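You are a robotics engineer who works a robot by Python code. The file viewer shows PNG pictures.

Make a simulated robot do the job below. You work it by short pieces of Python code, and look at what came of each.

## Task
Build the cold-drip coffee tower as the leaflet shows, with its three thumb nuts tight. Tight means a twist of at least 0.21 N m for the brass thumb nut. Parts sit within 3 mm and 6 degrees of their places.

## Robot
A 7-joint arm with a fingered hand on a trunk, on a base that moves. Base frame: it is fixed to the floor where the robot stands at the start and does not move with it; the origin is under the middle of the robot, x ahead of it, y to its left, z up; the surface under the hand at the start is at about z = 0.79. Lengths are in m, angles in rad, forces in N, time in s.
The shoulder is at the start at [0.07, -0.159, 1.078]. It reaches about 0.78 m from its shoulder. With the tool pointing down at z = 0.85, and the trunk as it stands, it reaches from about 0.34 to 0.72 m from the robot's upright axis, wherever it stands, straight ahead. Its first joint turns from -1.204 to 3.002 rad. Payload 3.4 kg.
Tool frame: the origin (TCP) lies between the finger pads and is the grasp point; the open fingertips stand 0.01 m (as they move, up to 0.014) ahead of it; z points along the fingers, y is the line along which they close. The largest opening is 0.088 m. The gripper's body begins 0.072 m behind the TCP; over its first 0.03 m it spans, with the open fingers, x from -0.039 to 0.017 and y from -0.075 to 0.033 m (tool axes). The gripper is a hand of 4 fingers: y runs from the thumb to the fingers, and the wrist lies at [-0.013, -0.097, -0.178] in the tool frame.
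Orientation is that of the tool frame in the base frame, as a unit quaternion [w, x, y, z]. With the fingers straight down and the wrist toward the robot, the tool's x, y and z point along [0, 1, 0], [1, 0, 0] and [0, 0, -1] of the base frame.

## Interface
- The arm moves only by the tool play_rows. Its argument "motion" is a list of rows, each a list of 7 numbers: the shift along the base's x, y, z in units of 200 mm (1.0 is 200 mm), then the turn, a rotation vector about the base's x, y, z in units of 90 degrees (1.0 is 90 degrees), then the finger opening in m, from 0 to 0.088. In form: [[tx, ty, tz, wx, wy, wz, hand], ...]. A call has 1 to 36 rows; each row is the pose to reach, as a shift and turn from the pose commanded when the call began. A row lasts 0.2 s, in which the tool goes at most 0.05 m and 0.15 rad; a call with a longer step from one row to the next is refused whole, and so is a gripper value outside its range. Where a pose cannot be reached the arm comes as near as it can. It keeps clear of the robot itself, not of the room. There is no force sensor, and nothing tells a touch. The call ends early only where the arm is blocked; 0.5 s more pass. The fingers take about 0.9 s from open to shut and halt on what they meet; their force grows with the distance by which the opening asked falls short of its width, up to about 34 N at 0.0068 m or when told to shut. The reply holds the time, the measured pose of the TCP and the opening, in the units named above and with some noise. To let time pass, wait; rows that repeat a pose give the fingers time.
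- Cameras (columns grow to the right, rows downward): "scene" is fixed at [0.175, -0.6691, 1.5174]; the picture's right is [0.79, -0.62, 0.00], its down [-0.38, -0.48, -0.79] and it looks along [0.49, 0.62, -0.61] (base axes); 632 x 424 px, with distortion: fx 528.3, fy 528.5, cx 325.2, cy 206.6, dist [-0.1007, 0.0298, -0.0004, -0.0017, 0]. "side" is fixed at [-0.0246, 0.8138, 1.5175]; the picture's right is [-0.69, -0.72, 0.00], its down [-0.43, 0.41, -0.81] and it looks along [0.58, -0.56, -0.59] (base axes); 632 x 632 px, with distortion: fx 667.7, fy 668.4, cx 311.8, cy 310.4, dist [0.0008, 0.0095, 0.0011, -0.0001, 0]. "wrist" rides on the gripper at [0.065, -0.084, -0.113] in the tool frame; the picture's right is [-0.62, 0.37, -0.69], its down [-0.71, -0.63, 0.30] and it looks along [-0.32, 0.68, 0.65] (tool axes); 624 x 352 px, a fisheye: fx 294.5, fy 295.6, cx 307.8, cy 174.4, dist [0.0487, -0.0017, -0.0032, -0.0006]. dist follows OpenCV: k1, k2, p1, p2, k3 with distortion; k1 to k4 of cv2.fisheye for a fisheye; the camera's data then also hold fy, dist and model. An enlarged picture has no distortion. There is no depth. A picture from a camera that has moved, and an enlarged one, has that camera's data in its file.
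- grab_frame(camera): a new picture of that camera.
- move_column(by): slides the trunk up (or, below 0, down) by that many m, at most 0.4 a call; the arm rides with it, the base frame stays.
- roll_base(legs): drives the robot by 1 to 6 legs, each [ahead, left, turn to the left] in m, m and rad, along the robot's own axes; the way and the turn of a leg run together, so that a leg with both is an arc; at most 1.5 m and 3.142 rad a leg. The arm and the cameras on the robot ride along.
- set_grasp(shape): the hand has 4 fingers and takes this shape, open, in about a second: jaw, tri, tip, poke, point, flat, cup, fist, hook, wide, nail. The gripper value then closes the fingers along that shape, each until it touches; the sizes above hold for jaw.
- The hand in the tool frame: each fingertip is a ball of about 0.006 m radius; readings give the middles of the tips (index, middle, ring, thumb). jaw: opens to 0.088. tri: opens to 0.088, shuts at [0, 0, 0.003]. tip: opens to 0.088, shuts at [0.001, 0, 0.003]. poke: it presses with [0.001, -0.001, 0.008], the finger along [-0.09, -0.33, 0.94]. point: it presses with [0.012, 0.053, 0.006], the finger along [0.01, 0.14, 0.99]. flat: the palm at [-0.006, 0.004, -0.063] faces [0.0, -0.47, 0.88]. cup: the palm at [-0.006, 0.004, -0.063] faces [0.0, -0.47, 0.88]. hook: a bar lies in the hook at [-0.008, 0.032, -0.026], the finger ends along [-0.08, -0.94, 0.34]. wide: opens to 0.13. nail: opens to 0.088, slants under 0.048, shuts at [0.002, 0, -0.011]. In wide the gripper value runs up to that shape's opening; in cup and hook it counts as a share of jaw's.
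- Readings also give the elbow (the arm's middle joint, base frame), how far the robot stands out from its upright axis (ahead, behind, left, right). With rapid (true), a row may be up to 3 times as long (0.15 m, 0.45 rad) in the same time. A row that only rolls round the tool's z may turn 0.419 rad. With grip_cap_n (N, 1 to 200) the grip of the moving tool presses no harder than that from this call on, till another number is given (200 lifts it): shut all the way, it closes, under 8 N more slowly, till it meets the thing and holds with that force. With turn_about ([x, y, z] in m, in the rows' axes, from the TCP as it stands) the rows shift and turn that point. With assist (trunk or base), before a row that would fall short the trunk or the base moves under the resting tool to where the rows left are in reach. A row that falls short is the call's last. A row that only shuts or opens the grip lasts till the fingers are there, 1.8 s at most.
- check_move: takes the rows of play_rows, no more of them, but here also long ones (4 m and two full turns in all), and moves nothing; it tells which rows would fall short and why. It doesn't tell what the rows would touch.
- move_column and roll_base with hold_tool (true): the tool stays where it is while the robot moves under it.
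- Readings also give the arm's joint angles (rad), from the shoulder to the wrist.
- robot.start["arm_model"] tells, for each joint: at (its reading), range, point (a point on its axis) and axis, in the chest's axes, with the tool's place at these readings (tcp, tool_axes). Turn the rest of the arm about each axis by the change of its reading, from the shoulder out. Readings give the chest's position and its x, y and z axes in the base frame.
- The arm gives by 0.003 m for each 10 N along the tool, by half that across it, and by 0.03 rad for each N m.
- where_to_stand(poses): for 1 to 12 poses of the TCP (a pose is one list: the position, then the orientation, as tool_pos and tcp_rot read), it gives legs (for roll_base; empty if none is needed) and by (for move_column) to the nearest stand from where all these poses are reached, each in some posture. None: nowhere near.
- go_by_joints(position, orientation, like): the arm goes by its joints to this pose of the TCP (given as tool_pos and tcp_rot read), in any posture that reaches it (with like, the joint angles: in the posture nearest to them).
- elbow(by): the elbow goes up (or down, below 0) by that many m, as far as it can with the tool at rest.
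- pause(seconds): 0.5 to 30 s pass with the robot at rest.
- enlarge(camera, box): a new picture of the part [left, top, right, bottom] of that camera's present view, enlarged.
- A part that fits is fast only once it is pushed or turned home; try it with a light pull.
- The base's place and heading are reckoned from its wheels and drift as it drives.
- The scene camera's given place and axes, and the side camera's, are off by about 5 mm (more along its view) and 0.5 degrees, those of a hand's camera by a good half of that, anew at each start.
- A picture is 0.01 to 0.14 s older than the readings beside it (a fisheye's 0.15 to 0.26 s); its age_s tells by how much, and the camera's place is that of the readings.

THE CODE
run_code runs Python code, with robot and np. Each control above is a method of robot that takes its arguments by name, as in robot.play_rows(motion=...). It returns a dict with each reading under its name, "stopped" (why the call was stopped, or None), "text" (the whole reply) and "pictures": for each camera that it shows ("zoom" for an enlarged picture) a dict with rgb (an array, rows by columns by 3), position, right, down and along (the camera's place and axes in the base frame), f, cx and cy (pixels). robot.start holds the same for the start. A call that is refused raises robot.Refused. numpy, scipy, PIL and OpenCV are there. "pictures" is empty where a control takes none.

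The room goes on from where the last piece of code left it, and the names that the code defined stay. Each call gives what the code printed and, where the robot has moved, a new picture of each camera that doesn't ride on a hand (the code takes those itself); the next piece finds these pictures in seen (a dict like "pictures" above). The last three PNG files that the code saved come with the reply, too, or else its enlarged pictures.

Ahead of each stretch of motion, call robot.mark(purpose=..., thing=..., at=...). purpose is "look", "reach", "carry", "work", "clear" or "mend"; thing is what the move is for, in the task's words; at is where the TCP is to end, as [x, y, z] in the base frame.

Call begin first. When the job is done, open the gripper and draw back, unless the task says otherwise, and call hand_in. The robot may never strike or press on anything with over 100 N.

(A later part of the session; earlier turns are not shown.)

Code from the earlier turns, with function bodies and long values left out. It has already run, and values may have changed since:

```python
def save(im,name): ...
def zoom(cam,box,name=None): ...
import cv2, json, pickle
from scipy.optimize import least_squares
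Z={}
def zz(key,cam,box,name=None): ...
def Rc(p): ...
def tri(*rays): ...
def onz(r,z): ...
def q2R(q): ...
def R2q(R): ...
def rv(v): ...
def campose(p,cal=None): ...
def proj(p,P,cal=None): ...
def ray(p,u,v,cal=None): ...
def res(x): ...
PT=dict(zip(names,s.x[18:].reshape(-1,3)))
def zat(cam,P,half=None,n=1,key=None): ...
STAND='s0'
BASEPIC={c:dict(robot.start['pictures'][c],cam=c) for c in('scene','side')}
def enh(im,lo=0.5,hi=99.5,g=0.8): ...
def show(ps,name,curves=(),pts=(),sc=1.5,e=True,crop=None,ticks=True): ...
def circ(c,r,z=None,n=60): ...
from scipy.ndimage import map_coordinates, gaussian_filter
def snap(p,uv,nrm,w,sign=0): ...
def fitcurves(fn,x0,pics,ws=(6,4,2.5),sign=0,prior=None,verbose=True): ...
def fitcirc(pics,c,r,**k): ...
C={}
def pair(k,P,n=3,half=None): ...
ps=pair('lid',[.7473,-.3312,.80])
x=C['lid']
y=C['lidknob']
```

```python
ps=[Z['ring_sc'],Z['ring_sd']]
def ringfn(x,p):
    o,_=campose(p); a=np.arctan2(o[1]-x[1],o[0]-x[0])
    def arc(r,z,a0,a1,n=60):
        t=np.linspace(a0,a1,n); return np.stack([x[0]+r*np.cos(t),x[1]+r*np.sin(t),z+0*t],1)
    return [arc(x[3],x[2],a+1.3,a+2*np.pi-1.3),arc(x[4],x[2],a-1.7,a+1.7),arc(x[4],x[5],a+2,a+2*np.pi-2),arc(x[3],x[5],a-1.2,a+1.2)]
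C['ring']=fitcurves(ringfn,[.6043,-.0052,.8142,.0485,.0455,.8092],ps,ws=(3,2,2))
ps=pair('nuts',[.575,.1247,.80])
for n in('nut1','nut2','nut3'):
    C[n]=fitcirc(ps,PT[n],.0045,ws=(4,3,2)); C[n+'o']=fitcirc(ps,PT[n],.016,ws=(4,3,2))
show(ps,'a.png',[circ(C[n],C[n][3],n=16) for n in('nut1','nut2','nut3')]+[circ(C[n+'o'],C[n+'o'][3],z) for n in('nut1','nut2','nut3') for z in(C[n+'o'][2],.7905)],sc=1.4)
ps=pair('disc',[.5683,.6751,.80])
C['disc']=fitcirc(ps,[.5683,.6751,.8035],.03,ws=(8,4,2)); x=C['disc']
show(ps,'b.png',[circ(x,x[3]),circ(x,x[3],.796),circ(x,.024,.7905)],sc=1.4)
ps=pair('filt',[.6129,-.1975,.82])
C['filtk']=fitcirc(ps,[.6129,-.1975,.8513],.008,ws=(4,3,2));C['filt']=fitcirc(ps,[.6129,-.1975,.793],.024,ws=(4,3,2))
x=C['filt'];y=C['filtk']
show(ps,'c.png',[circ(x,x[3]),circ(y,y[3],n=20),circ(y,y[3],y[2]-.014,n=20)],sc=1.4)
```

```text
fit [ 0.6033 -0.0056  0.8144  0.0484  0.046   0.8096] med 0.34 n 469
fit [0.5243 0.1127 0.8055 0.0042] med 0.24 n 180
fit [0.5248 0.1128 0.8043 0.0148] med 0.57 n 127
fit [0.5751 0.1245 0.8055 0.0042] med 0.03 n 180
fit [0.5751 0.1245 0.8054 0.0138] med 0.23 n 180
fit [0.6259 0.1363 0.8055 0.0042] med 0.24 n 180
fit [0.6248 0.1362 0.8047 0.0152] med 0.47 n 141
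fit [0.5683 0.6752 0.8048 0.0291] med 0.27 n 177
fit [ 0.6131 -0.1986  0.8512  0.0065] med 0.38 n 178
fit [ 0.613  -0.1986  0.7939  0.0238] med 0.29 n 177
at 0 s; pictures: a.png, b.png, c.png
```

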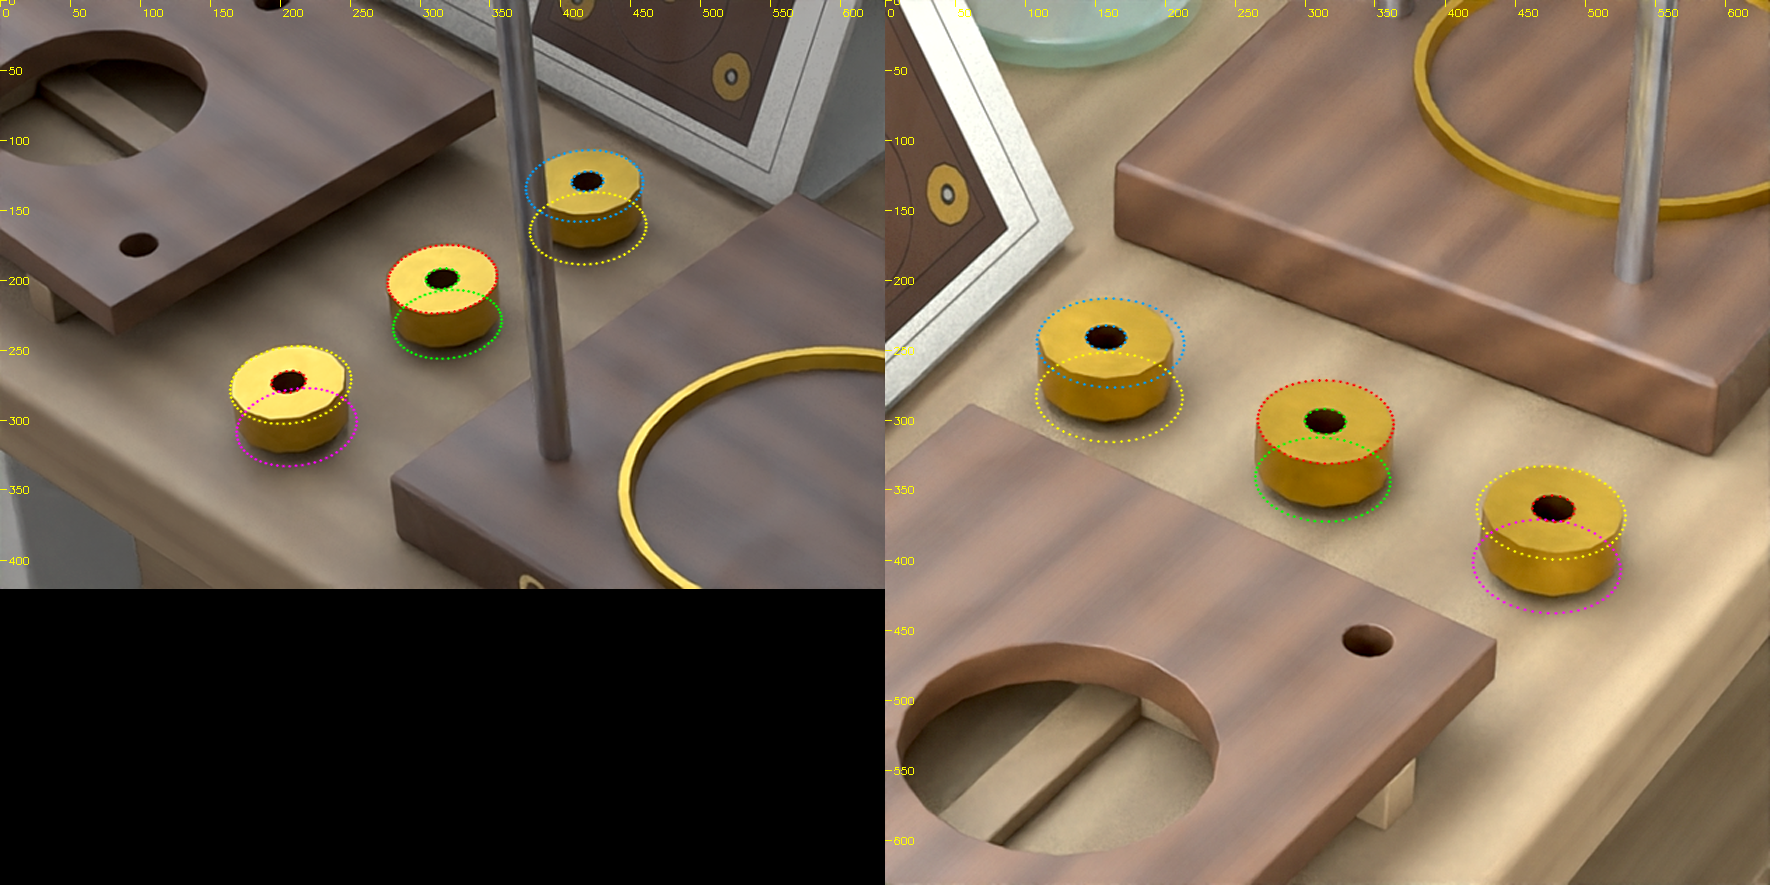

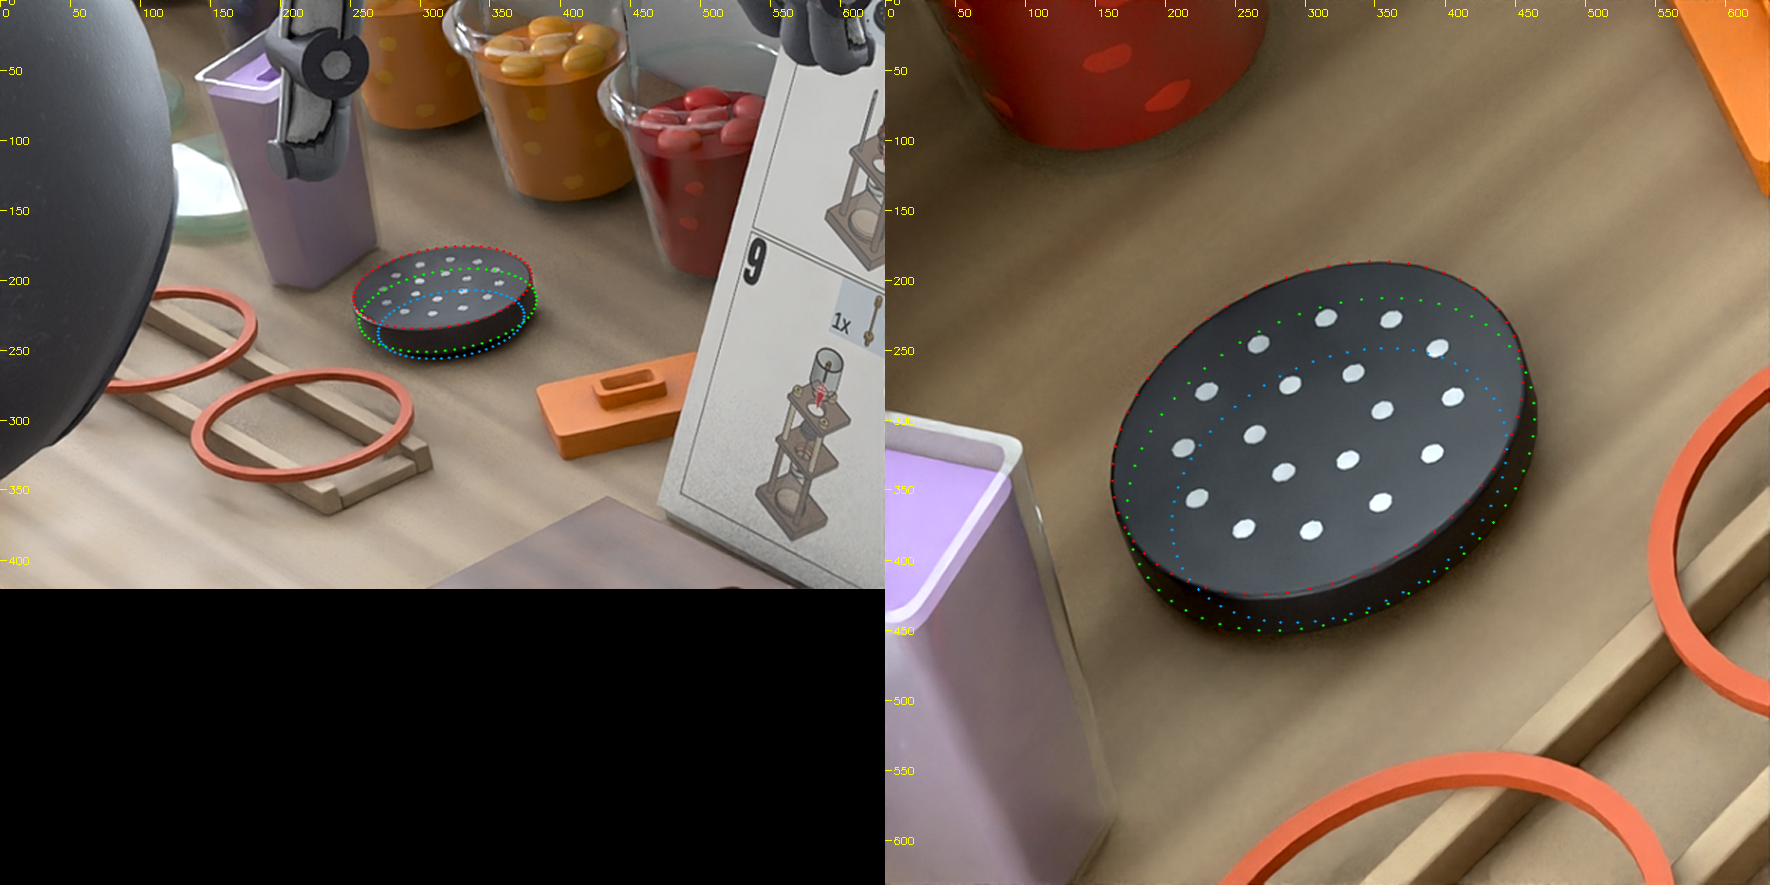

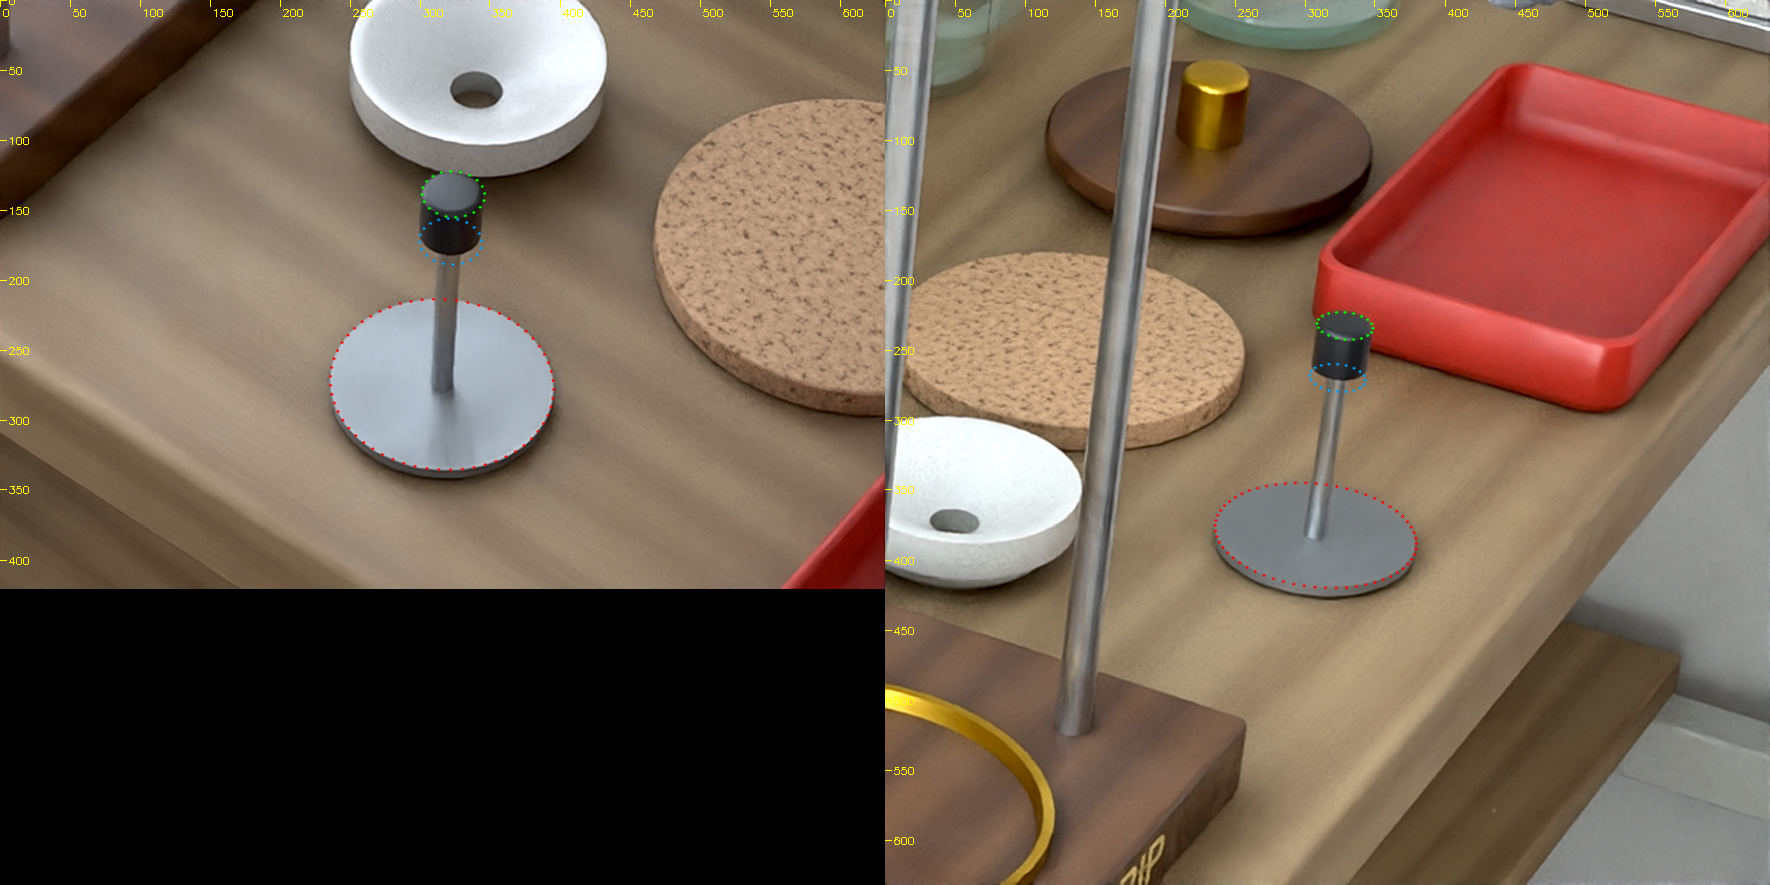

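```python
ps=pair('p1',[.545,.24,.812],half=70)
for n in('p1_R','p1_L','p1_B'): C[n]=fitcirc(ps,PT[n],.005,ws=(4,3,2))
def plate_frame(L,R,B):
    m=(L+R)/2; ey=(L-R)[:2]; ey/=np.linalg.norm(ey); ex=np.array([ey[1],-ey[0]]); return m,ex,ey
m,ex,ey=plate_frame(C['p1_L'][:3],C['p1_R'][:3],C['p1_B'][:3])
C['p1_c']=fitcirc(ps,[*(m[:2]+ex*.031),.8123],.03,ws=(6,3,2))
show(ps,'a.png',[circ(C[n],C[n][3],n=20) for n in('p1_R','p1_L','p1_B')]+[circ(C['p1_c'],C['p1_c'][3])],sc=1.4)
ps=pair('p2',[.51,.41,.812],half=80)
for n in('p2_R','p2_L','p2_B'): C[n]=fitcirc(ps,PT[n],.005,ws=(4,3,2))
m,ex,ey=plate_frame(C['p2_L'][:3],C['p2_R'][:3],C['p2_B'][:3])
C['p2_c']=fitcirc(ps,[*(m[:2]+ex*.031),.8123],.03,ws=(6,3,2))
show(ps,'b.png',[circ(C[n],C[n][3],n=20) for n in('p2_R','p2_L','p2_B')]+[circ(C['p2_c'],C['p2_c'][3])],sc=1.4)
ps=pair('dark',[.837,.0126,.865],half=58)
for n in('d1','d2','d3'): C[n]=fitcirc(ps,PT[n],.0048,ws=(3,2,2));C[n+'o']=fitcirc(ps,PT[n],.009,ws=(3,2,2))
show(ps,'c.png',[circ(C[n+'o'],C[n+'o'][3],z,n=20) for n in('d1','d2','d3') for z in(C[n+'o'][2],.80)],sc=1.4)
ps=pair('light',[.8675,-.14,.855],half=55)
for n in('l1','l2','l3'): C[n]=fitcirc(ps,PT[n],.0048,ws=(3,2,2));C[n+'o']=fitcirc(ps,PT[n],.009,ws=(3,2,2))
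```

```text
fit [0.5172 0.1755 0.8123 0.0048] med 0.01 n 180
fit [0.4976 0.294  0.8123 0.0048] med 0.01 n 180
fit [0.5965 0.2495 0.8123 0.0048] med 0.03 n 180
fit [0.537  0.2397 0.8123 0.0299] med 0.24 n 180
fit [0.4856 0.3439 0.8123 0.0048] med 0.03 n 180
fit [0.4546 0.4599 0.8122 0.0048] med 0.03 n 180
fit [0.5574 0.4253 0.8123 0.0048] med 0.01 n 180
fit [0.4992 0.4098 0.8123 0.03  ] med 0.24 n 180
fit [0.8271 0.0577 0.9232 0.0044] med 0.22 n 179
fit [0.8274 0.0579 0.924  0.009 ] med 0.22 n 179
fit [0.8373 0.0129 0.9231 0.0043] med 0.19 n 180
fit [0.8374 0.013  0.9239 0.0089] med 0.05 n 179
fit [ 0.8474 -0.032   0.9231  0.0043] med 0.17 n 180
fit [ 0.8475 -0.0319  0.9239  0.0089] med 0.04 n 179
fit [ 0.8575 -0.0769  0.8979  0.0043] med 0.22 n 180
fit [ 0.8575 -0.0769  0.8987  0.0089] med 0.22 n 178
fit [ 0.8676 -0.1219  0.8978  0.0044] med 0.24 n 180
fit [ 0.8677 -0.1218  0.8987  0.0089] med 0.22 n 180
fit [ 0.8778 -0.1668  0.8978  0.0044] med 0.18 n 180
fit [ 0.8778 -0.1667  0.8986  0.009 ] med 0.24 n 178
at 0 s; pictures: a.png, b.png, c.png
```

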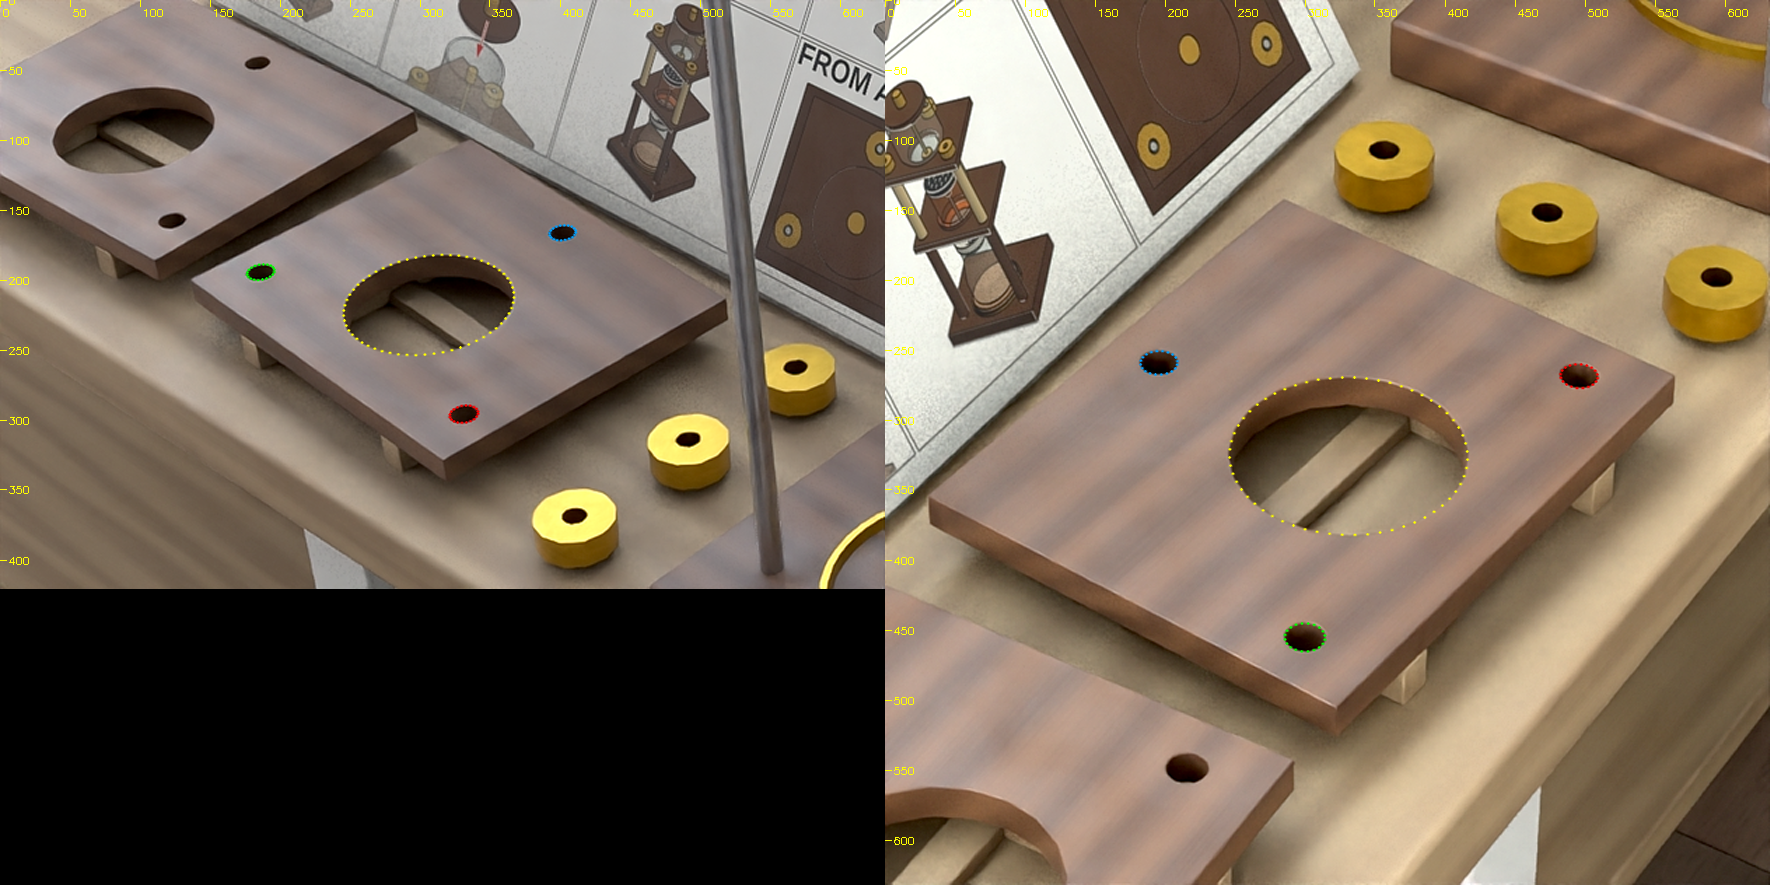

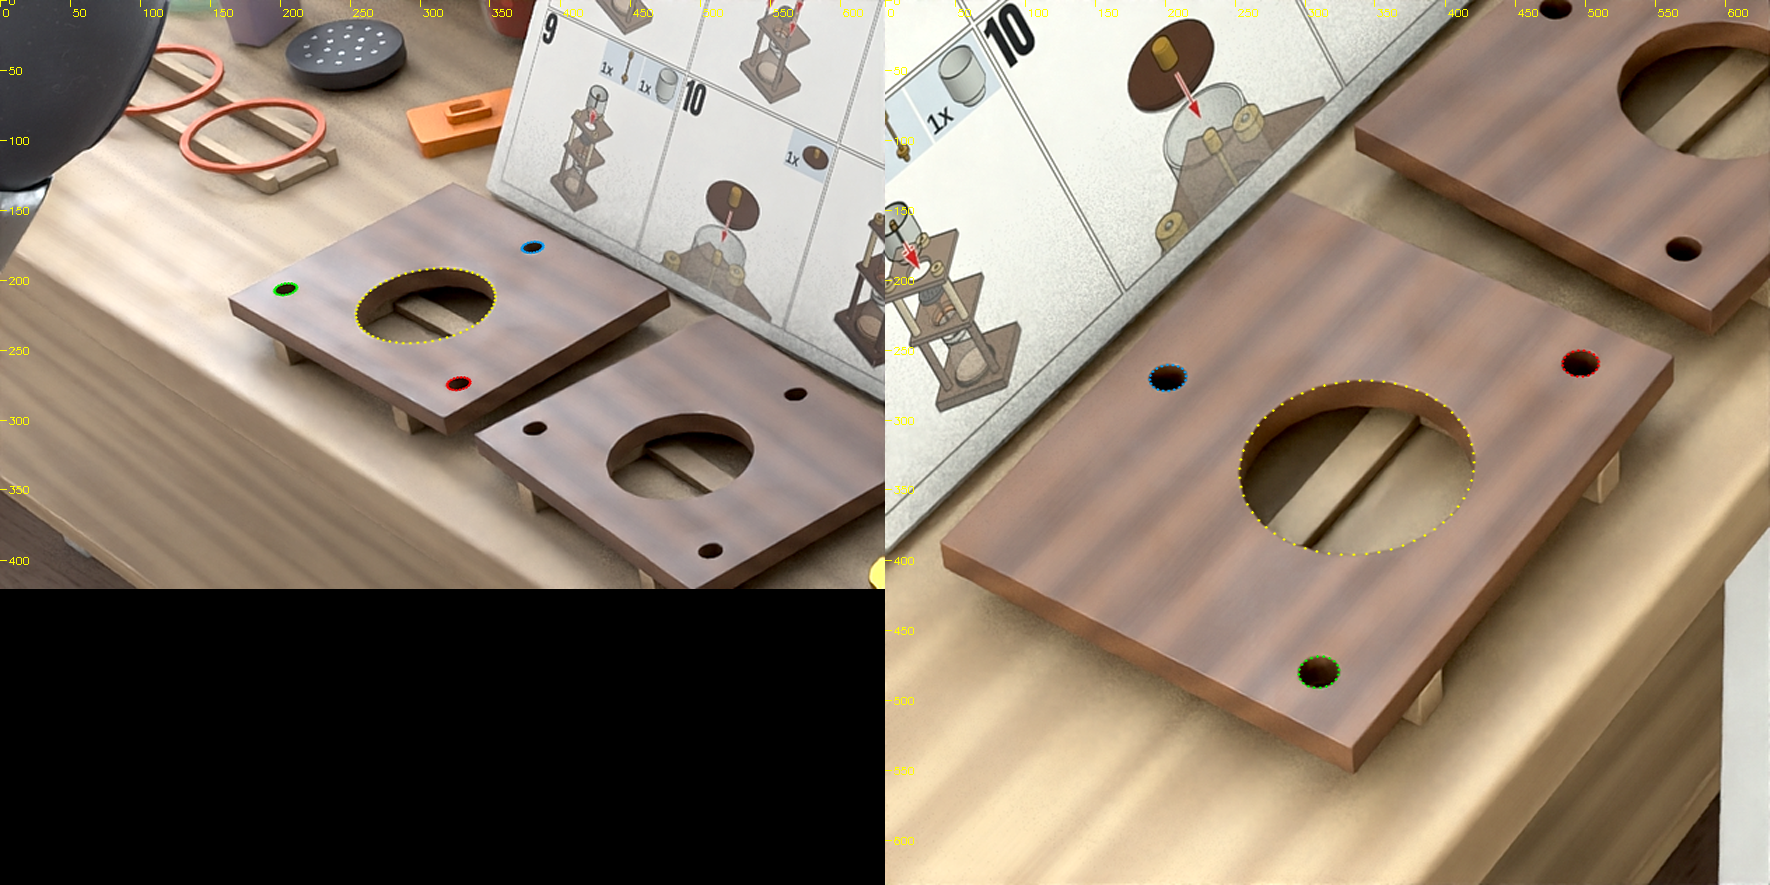

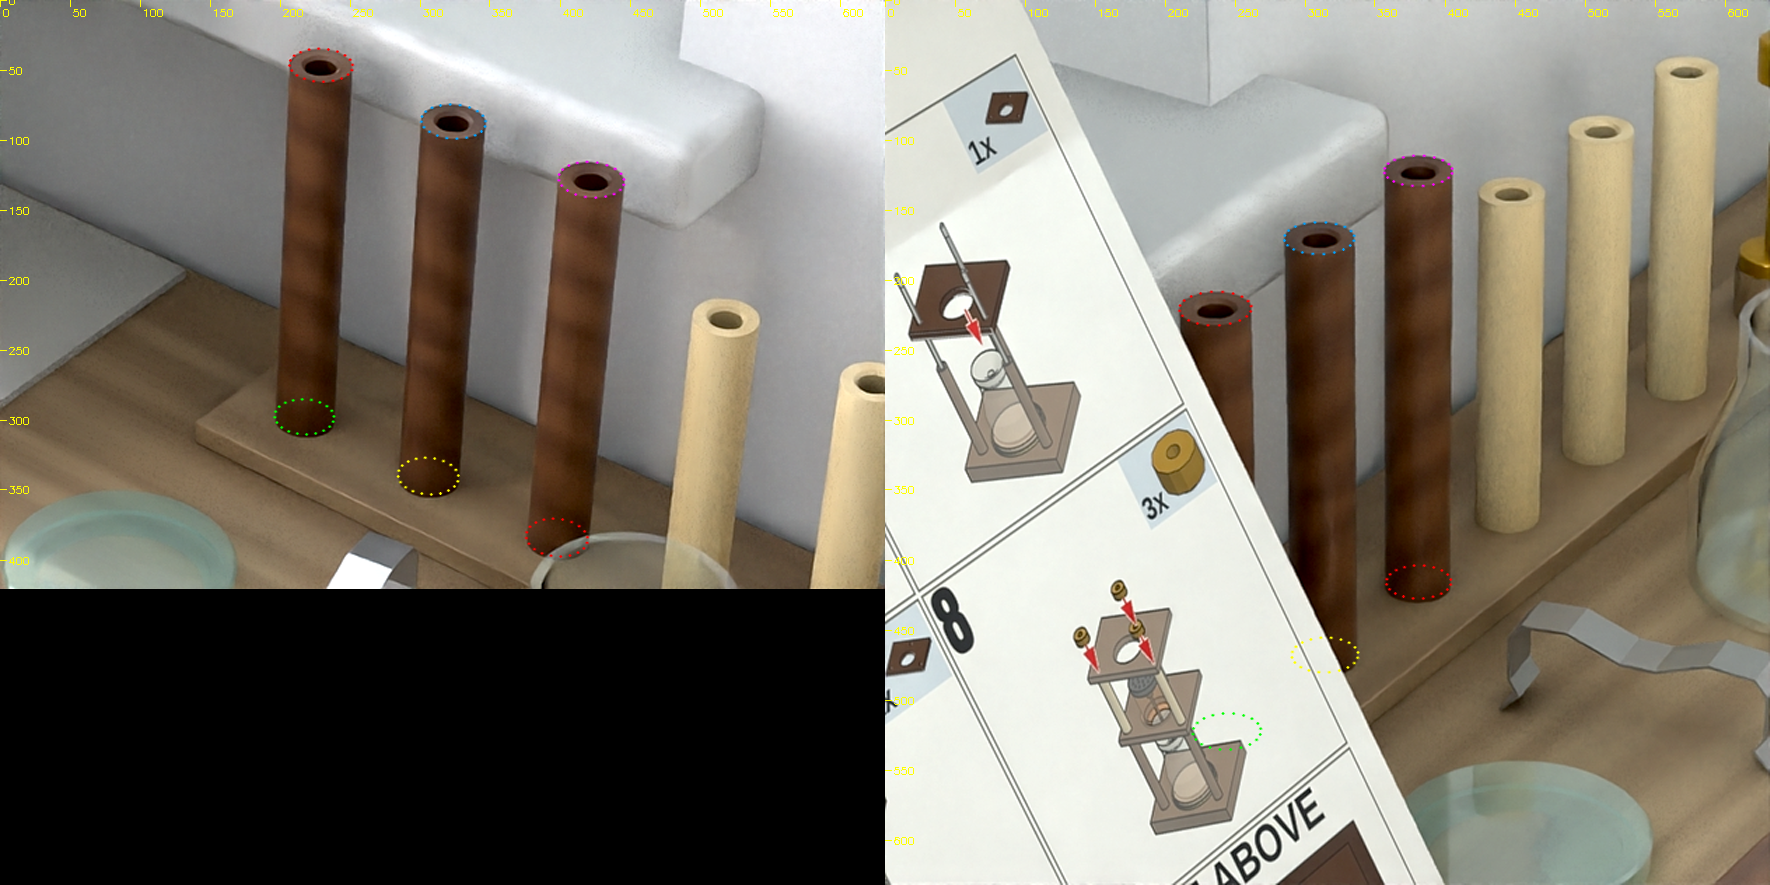

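```python
AM=robot.start['arm_model']
q0=np.array(AM['at']); JP=np.array(AM['point']); JA=np.array(AM['axis']); JA/=np.linalg.norm(JA,axis=1)[:,None]; JR=np.array(AM['range'])
T0p=np.array(AM['tcp']); T0R=np.array(AM['tool_axes']).T
U_,S_,V_=np.linalg.svd(T0R); T0R=U_@V_
def rotax(a,t):
    K=np.array([[0,-a[2],a[1]],[a[2],0,-a[0]],[-a[1],a[0],0]]); return np.eye(3)+np.sin(t)*K+(1-np.cos(t))*K@K
def fk(q,chest):
    cp,cR=chest
    R=cR.copy(); t=cp.copy(); pts=[];axs=[]
    for i in range(7):
        p=R@JP[i]+t; a=R@JA[i]; pts.append(p);axs.append(a)
        Ri=rotax(a,q[i]-q0[i]); R=Ri@R; t=Ri@(t-p)+p
    return R@T0p+t,R@T0R,np.array(pts),np.array(axs)
def chest_of(r): return np.array(r['chest position']),np.array(r['chest axes']).T
ST=robot.start
p,R,pts,axs=fk(np.array(ST['joint angles']),chest_of(ST)); print(p,R,pts)
TP,TR=np.array(ST['tool_pos']),q2R(ST['tcp_rot'])
def seg(a,b,n=20): return np.linspace(a,b,n)
cam_t=np.array([.065,-.084,-.113])
tips=[TP+TR@np.array(t) for t in ST['fingertips']]
a=zz('h_sd','side',[390,0,632,242]); b=zz('h_sc','scene',[0,0,240,160])
cur=[seg(pts[i],pts[i+1]) for i in range(1,6)]+[seg(pts[6],pts[6]+axs[6]*.1)]
show([b,a],'a.png',cur,tips+[TP,TP+TR@cam_t,TP+TR@np.array([-.006,.004,-.063])],sc=1.5)
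a=zz('h_sd2','side',[400,80,520,200]); b=zz('h_sc2','scene',[70,20,205,125])
show([b,a],'b.png',cur,tips+[TP,TP+TR@cam_t,TP+TR@np.array([-.006,.004,-.063])],sc=1.5)
a=zz('b_sd','side',[300,300,632,632]); b=zz('b_sc','scene',[0,140,420,424])
show([b,a],'c.png',sc=1.4)
```

```text
[0.4402 0.1243 1.1346] [[ 0.0018  1.     -0.0009]
 [ 1.     -0.0018  0.0016]
 [ 0.0016 -0.001  -1.    ]] [[ 0.0699 -0.0923  1.0777]
 [ 0.0699 -0.159   1.0778]
 [ 0.122  -0.1695  1.1427]
 [ 0.2507 -0.1664  1.293 ]
 [ 0.2923 -0.0805  1.3142]
 [ 0.3434  0.1116  1.3124]
 [ 0.3765  0.1116  1.2685]]
at 0 s; pictures: a.png, b.png, c.png
```

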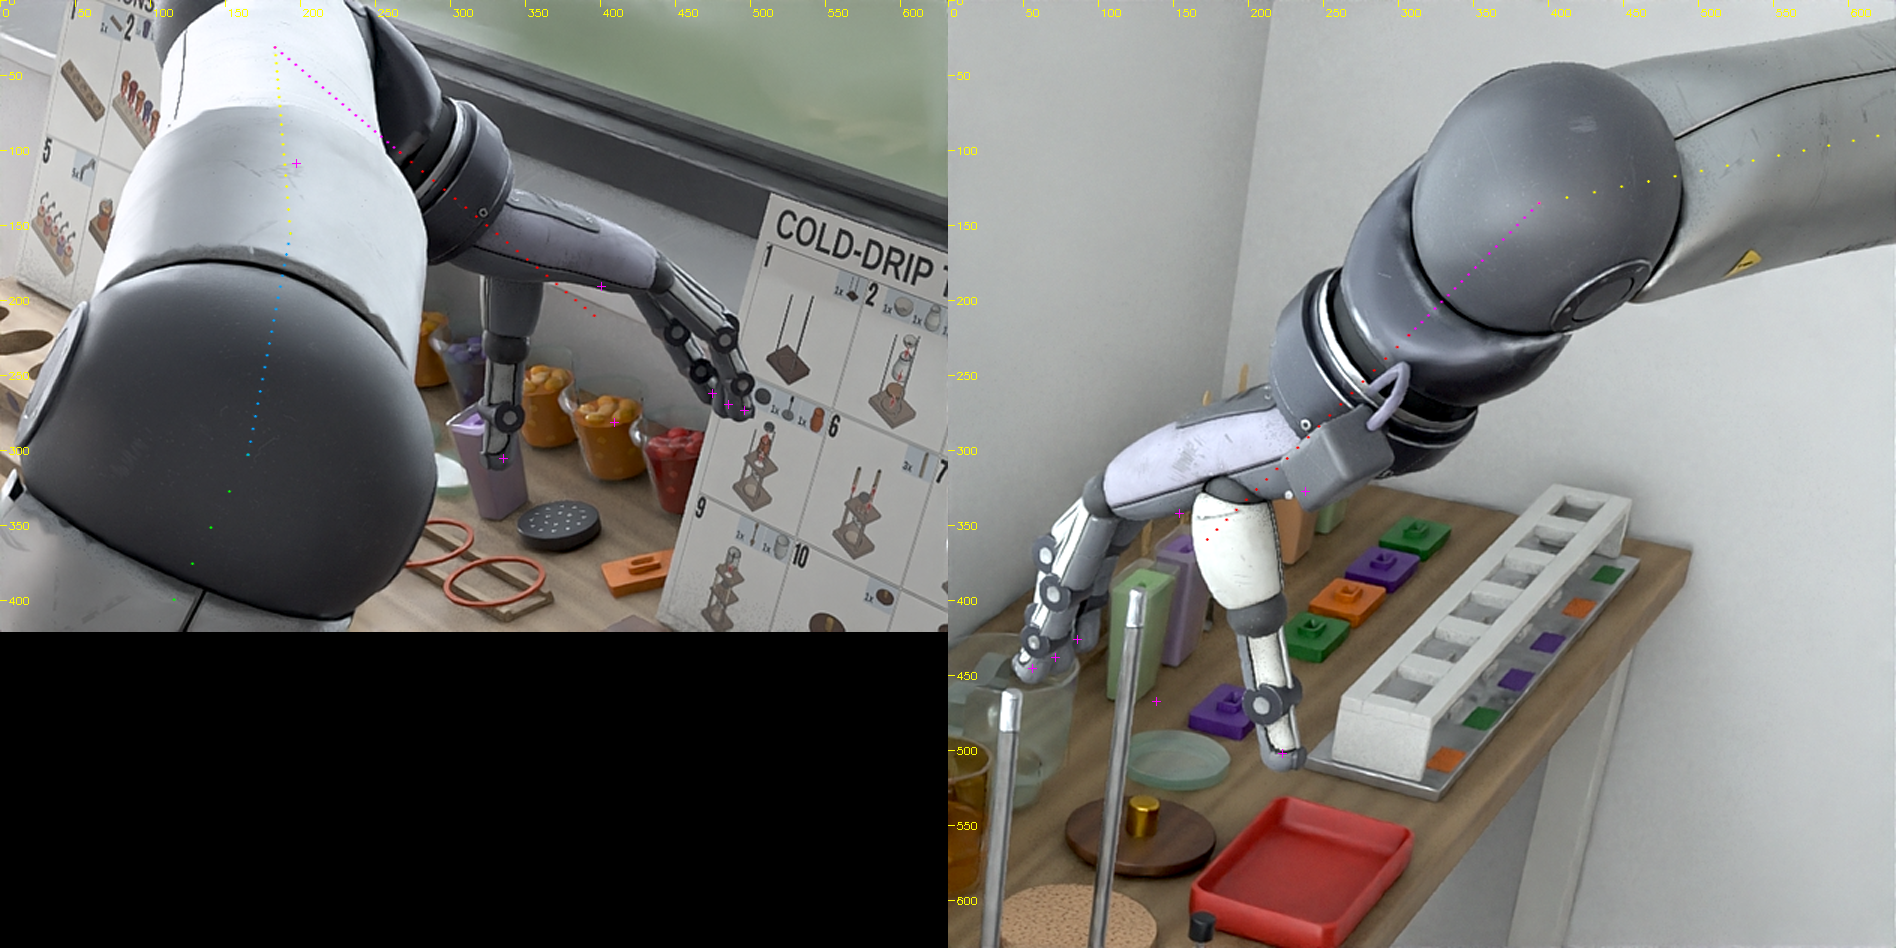

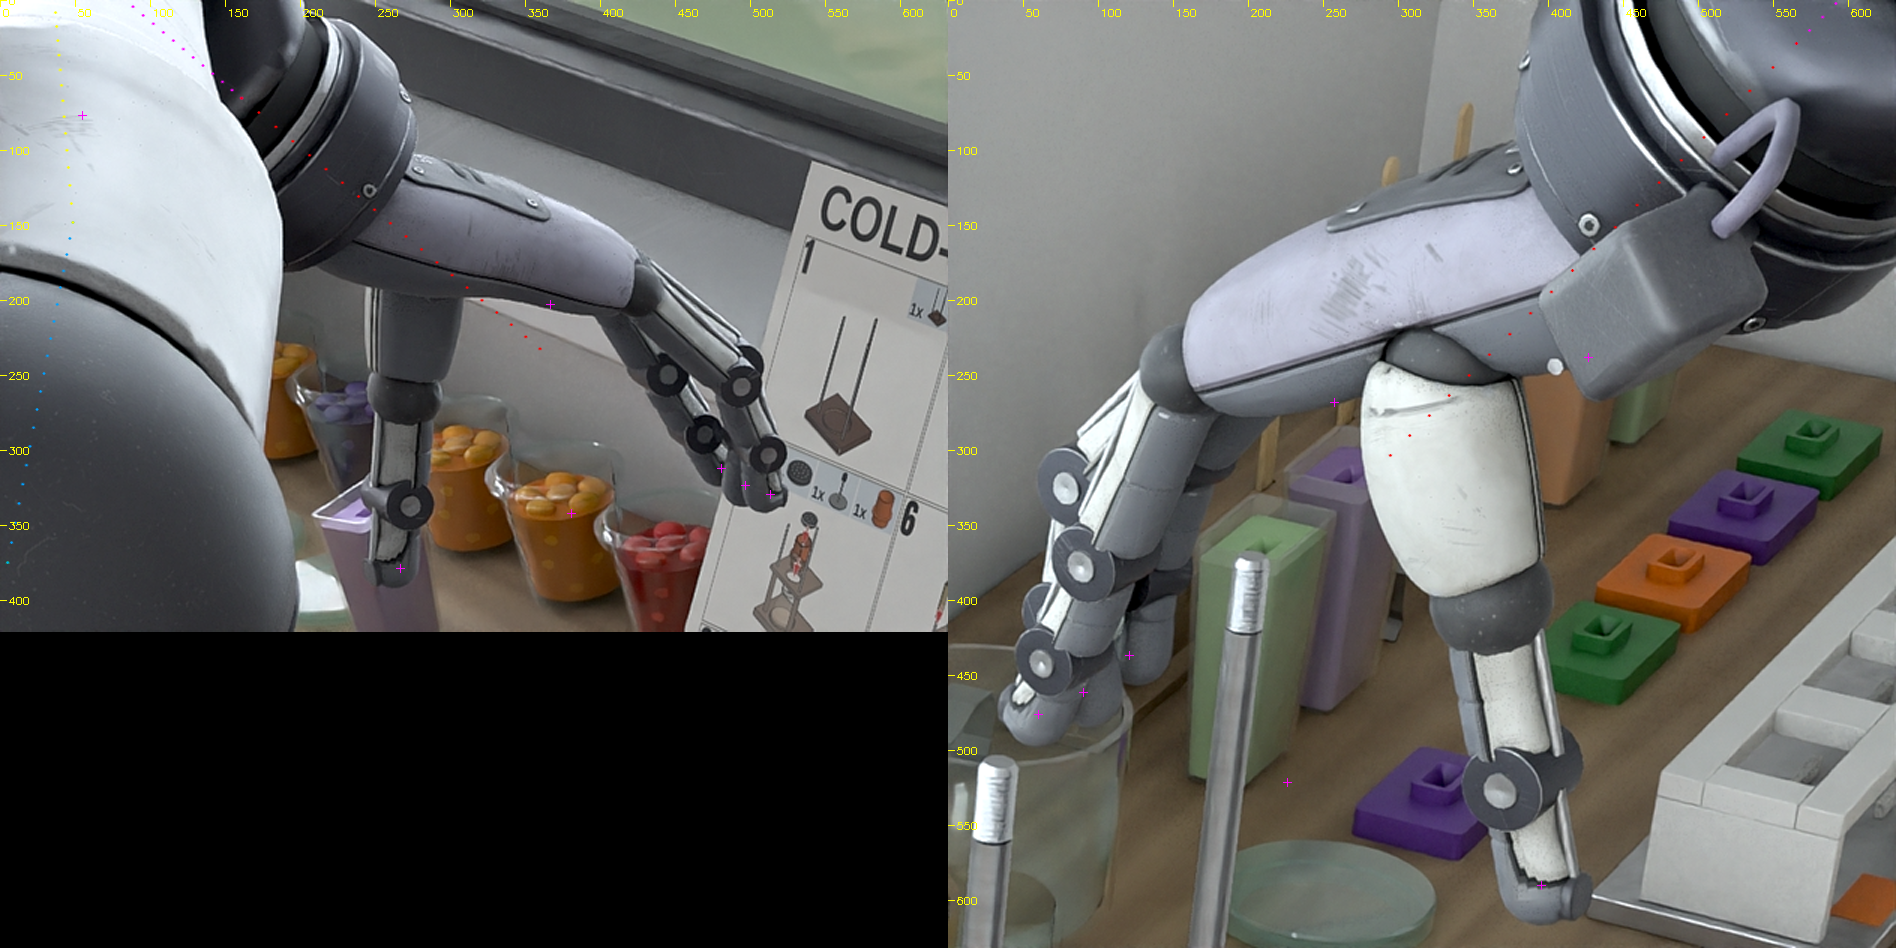

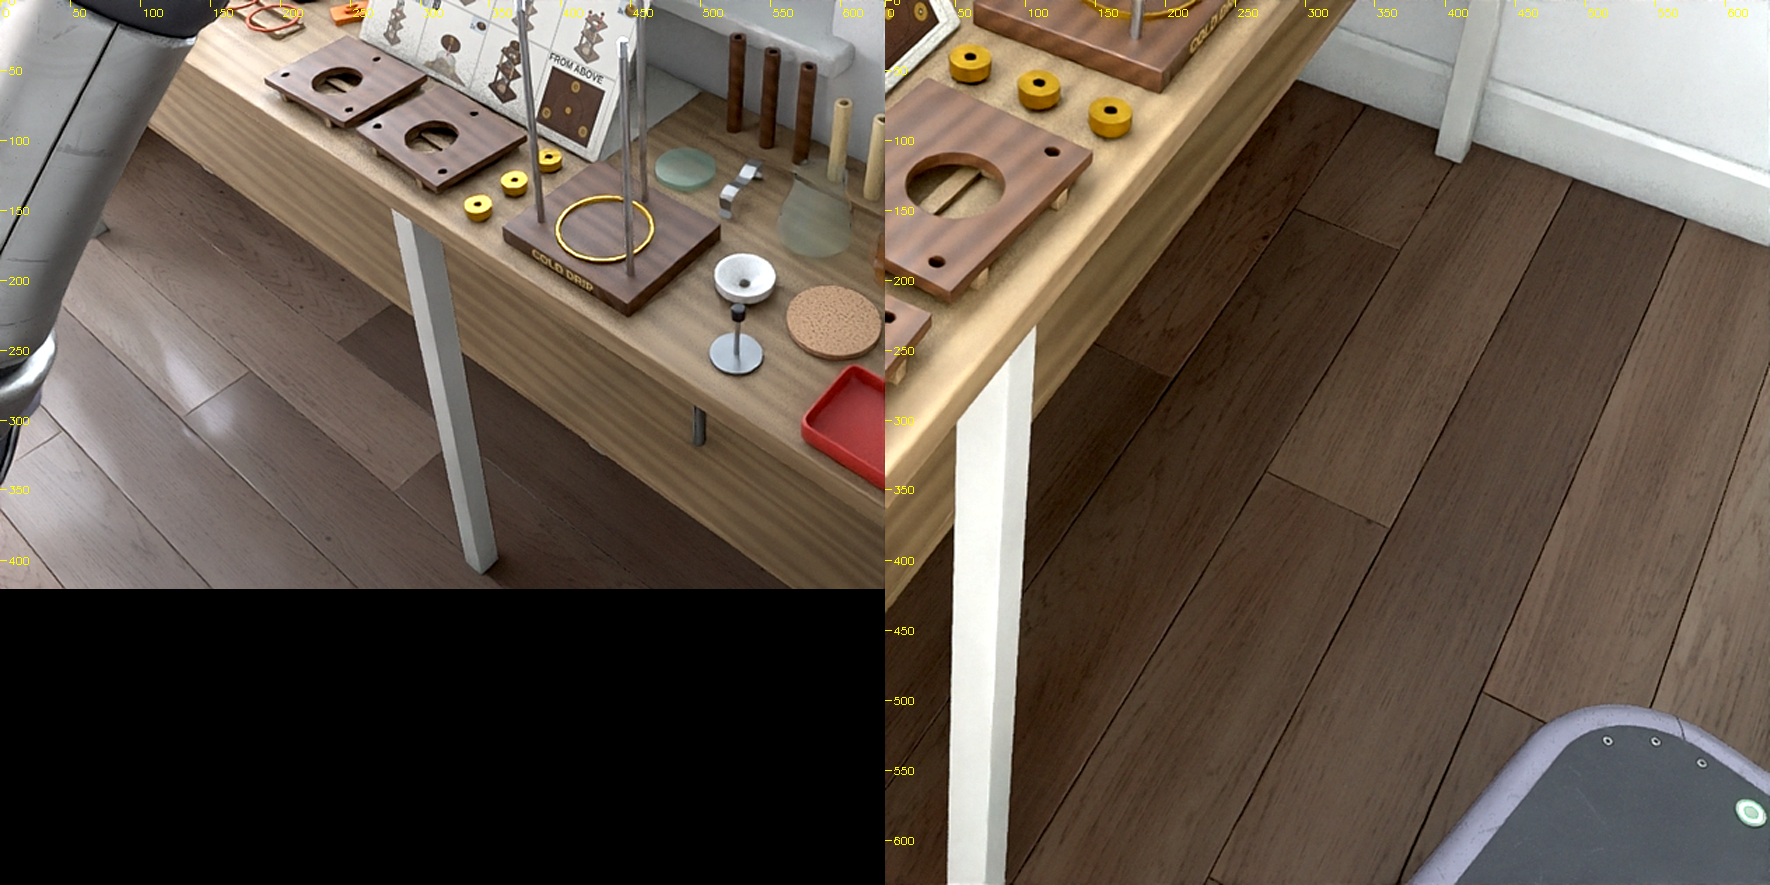

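```python
def D(key,x,y,sc=1.0,off=0):  # displayed -> ray
    return ray(Z[key],(x-off+.5)/sc-.5,(y+.5)/sc-.5)
OFF=885
def T2(k,a,b,sc=1.4): return tri(D(k+'_sc',*a,sc),D(k+'_sd',*b,sc,round(632*sc)))
YAW=np.arctan2(*( (C['d1o']-C['l3o'])[:2][::-1]))-np.pi/2; print(np.degrees(YAW))
EU=np.array([np.cos(YAW),np.sin(YAW),0]);EV=np.array([-np.sin(YAW),np.cos(YAW),0]);EZ=np.array([0,0,1.]); RT=np.array([EU,EV,EZ]).T
def uvz(P): return np.array(P)[:3]@RT
def W(u,v,z): return RT@np.array([u,v,z])
for k in C: print(k,uvz(C[k][:3]),round(C[k][3],4))
for k in PT:
    if 'rod' in k or k=='valve': print(k,uvz(PT[k]))
print('leaflet TR',uvz(tri(D('sc0',492,122),D('sd1',-1,0) if 0 else ray(zz('l','side',[50,150,340,460]),439,13))[0]))
print('leaflet TL',uvz(tri(D('sc0',205,23),D('l',33,241))[0]))
print('leaflet BL',uvz(tri(D('sc0',137,272),D('l',267,625))[0]))
print('leaflet BR',uvz(tri(D('sc4',581,298),D('l',587,324))[0]))
print('sill front top corner',uvz(tri(D('dark_sc',690,160,1.4),D('dark_sd',1380,105,1.4,885))[0]), 'recess corner',T2('dark',(680,58),(1210,106)),uvz(T2('dark',(680,58),(1210,106))[0]))
print('wall foot',uvz(onz(D('res_sc',700,196,1.4),.791)),uvz(onz(D('res_sc',880,284,1.4),.791)),uvz(onz(D('dark_sc',190,272,1.4),.791)))
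print('edge',uvz(onz(D('filt_sc',100,420,1.4),.791)),uvz(onz(D('p2_sd',1500,775,1.4,885),.791)))
print('leg foot',uvz(onz(D('b_sc',482,574,1.4),0)))
print('tray',uvz(onz(D('sc3',308,226),.812)),uvz(onz(D('sc3',528,352),.812)),uvz(onz(D('sc3',230,315),.812)))
print('clip',uvz(T2('carafe',(45,342),(1262,790))[0]),uvz(T2('carafe',(190,172),(965,720))[0]),uvz(T2('carafe',(85,210),(1220,665))[0]))
print('glass disc',uvz(tri(D('sc1',149,228),D('sd1',195,507))[0]))
for k,pts2 in(('p1',[(1284,200),(1674,376),(1337,707),(929,499)]),('p2',[(1291,191),(1673,355),(1353,748),(941,540)])):
    L,Rr,B,c=[C[k+n][:3] for n in('_L','_R','_B','_c')]; m,ex,ey=plate_frame(L,Rr,B)
    print(k,'yaw',np.degrees(np.arctan2(ex[1],ex[0])),[np.round([(P-c)[:2]@ex,(P-c)[:2]@ey],4) for P in [onz(D(k+'_sd',*q,1.4,885),.8123) for q in pts2]+[L,Rr,B]])
print('plate bottom corner',T2('p1',(445,480),(1674,403)))
print('base corners',[uvz(onz(D('ring_sd',*q,1.4,885),.8096)) for q in[(1212,181),(1436,746)]],uvz(onz(D('nuts_sd',1117,165,1.4,885),.8096)),T2('nuts',(397,530),(1712,455)))
print('orange lid',uvz(tri(D('sc4',222,72),D('sd5',384,160))[0]),'purple',uvz(onz(D('sd5',95,505),.791)),uvz(onz(D('sd5',126,470),.791)),'berries',uvz(onz(D('sd5',135,180),.791)),'ring',uvz(tri(D('sc4',109,83),D('sd5',414,357))[0]))
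```

```text
12.64187341875906
carafe [ 0.7343 -0.2928  0.8704] 0.027
amber [ 0.739  -0.3911  0.8653] 0.0285
res [ 0.7563 -0.5018  0.8752] 0.0421
cork [ 0.6427 -0.3751  0.7976] 0.0437
funnel [ 0.6281 -0.2824  0.8082] 0.029
ring [ 0.5875 -0.1375  0.8144] 0.0484
lid [ 0.6562 -0.4876  0.8009] 0.0428
lidknob [ 0.6556 -0.4875  0.8187] 0.0085
nut1 [ 0.5363 -0.0048  0.8055] 0.0042
nut1o [ 0.5368 -0.0048  0.8043] 0.0148
nut2 [ 0.5884 -0.0044  0.8055] 0.0042
nut2o [ 0.5884 -0.0044  0.8054] 0.0138
nut3 [ 0.6406 -0.004   0.8055] 0.0042
nut3o [ 0.6395 -0.0039  0.8047] 0.0152
disc [0.7023 0.5344 0.8048] 0.0291
filtk [ 0.5548 -0.328   0.8512] 0.0065
filt [ 0.5547 -0.3279  0.7939] 0.0238
p1_R [0.5431 0.0581 0.8123] 0.0048
p1_L [0.5499 0.1779 0.8123] 0.0048
p1_B [0.6366 0.1129 0.8123] 0.0048
p1_c [0.5765 0.1164 0.8123] 0.0299
p2_R [0.5491 0.2293 0.8123] 0.0048
p2_L [0.5443 0.3493 0.8122] 0.0048
p2_B [0.637  0.293  0.8123] 0.0048
p2_c [0.5768 0.2906 0.8123] 0.03
d1 [ 0.8197 -0.1247  0.9232] 0.0044
d1o [ 0.82   -0.1246  0.924 ] 0.009
d2 [ 0.8198 -0.1707  0.9231] 0.0043
d2o [ 0.82   -0.1706  0.9239] 0.0089
d3 [ 0.8199 -0.2167  0.9231] 0.0043
d3o [ 0.8199 -0.2166  0.9239] 0.0089
l1 [ 0.8199 -0.2627  0.8979] 0.0043
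l1o [ 0.8199 -0.2627  0.8987] 0.0089
l2 [ 0.8199 -0.3088  0.8978] 0.0044
l2o [ 0.82   -0.3088  0.8987] 0.0089
l3 [ 0.82   -0.3549  0.8978] 0.0044
l3o [ 0.82   -0.3548  0.8986] 0.009
rodL_top [ 0.5567 -0.0773  1.0722]
rodR_top [ 0.5573 -0.1975  1.072 ]
rodB_top [ 0.6475 -0.1369  1.072 ]
rodL_bot [ 0.5566 -0.0771  0.8091]
rodR_bot [ 0.5572 -0.1976  0.8094]
rodB_bot [ 0.6475 -0.1371  0.8098]
valve [ 0.8197 -0.4092  0.8868]
leaflet TR [ 0.823  -0.0428  1.0557]
leaflet TL [0.8209 0.3775 1.0556]
leaflet BL [0.6702 0.3762 0.7947]
leaflet BR [ 0.6703 -0.0384  0.7978]
sill front top corner [ 0.8426 -0.2343  0.928 ] recess corner (array([ 0.9028, -0.0092,  0.9309]), array([0., 0.])) [ 0.8789 -0.2065  0.9309]
wall foot [ 0.8769 -0.5253  0.791 ] [ 0.8752 -0.5705  0.791 ] [ 0.8688 -0.0422  0.791 ]
edge [ 0.5021 -0.277   0.791 ] [0.5001 0.3369 0.791 ]
leg foot [0.5262 0.1038 0.    ]
tray [ 0.5944 -0.4237  0.812 ] [ 0.5952 -0.5548  0.812 ] [ 0.5171 -0.4243  0.812 ]
clip [ 0.6991 -0.2034  0.7877] [ 0.7758 -0.1919  0.7878] [ 0.7129 -0.2029  0.8196]
glass disc [ 0.7281 -0.127   0.8002]
p1 yaw 9.404039835149932 [array([ 0.0746, -0.0745]), array([-0.0499, -0.0745]), array([-0.05  ,  0.0745]), array([0.074 , 0.0756]), array([-0.03,  0.06]), array([-0.03  , -0.0601]), array([ 0.0602, -0.0001])]
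p2 yaw 14.95915188299484 [array([ 0.0739, -0.0753]), array([-0.0496, -0.0753]), array([-0.0503,  0.0746]), array([0.075 , 0.0743]), array([-0.0301,  0.06  ]), array([-0.0301, -0.0601]), array([ 0.0602, -0.    ])]
plate bottom corner (array([0.4996, 0.1578, 0.8033]), array([0.0001, 0.0001]))
base corners [array([ 0.6689, -0.2212,  0.8096]), array([ 0.5259, -0.0551,  0.8096])] [ 0.6681 -0.0526  0.8096] (array([0.524 , 0.0626, 0.792 ]), array([0.0005, 0.0005]))
orange lid [0.7015 0.4362 0.8021] purple [0.6815 0.6061 0.791 ] [0.6837 0.5902 0.791 ] berries [0.7952 0.4967 0.791 ] ring [0.623 0.498 0.8  ]
at 0 s; pictures: 122_zoom.png
```

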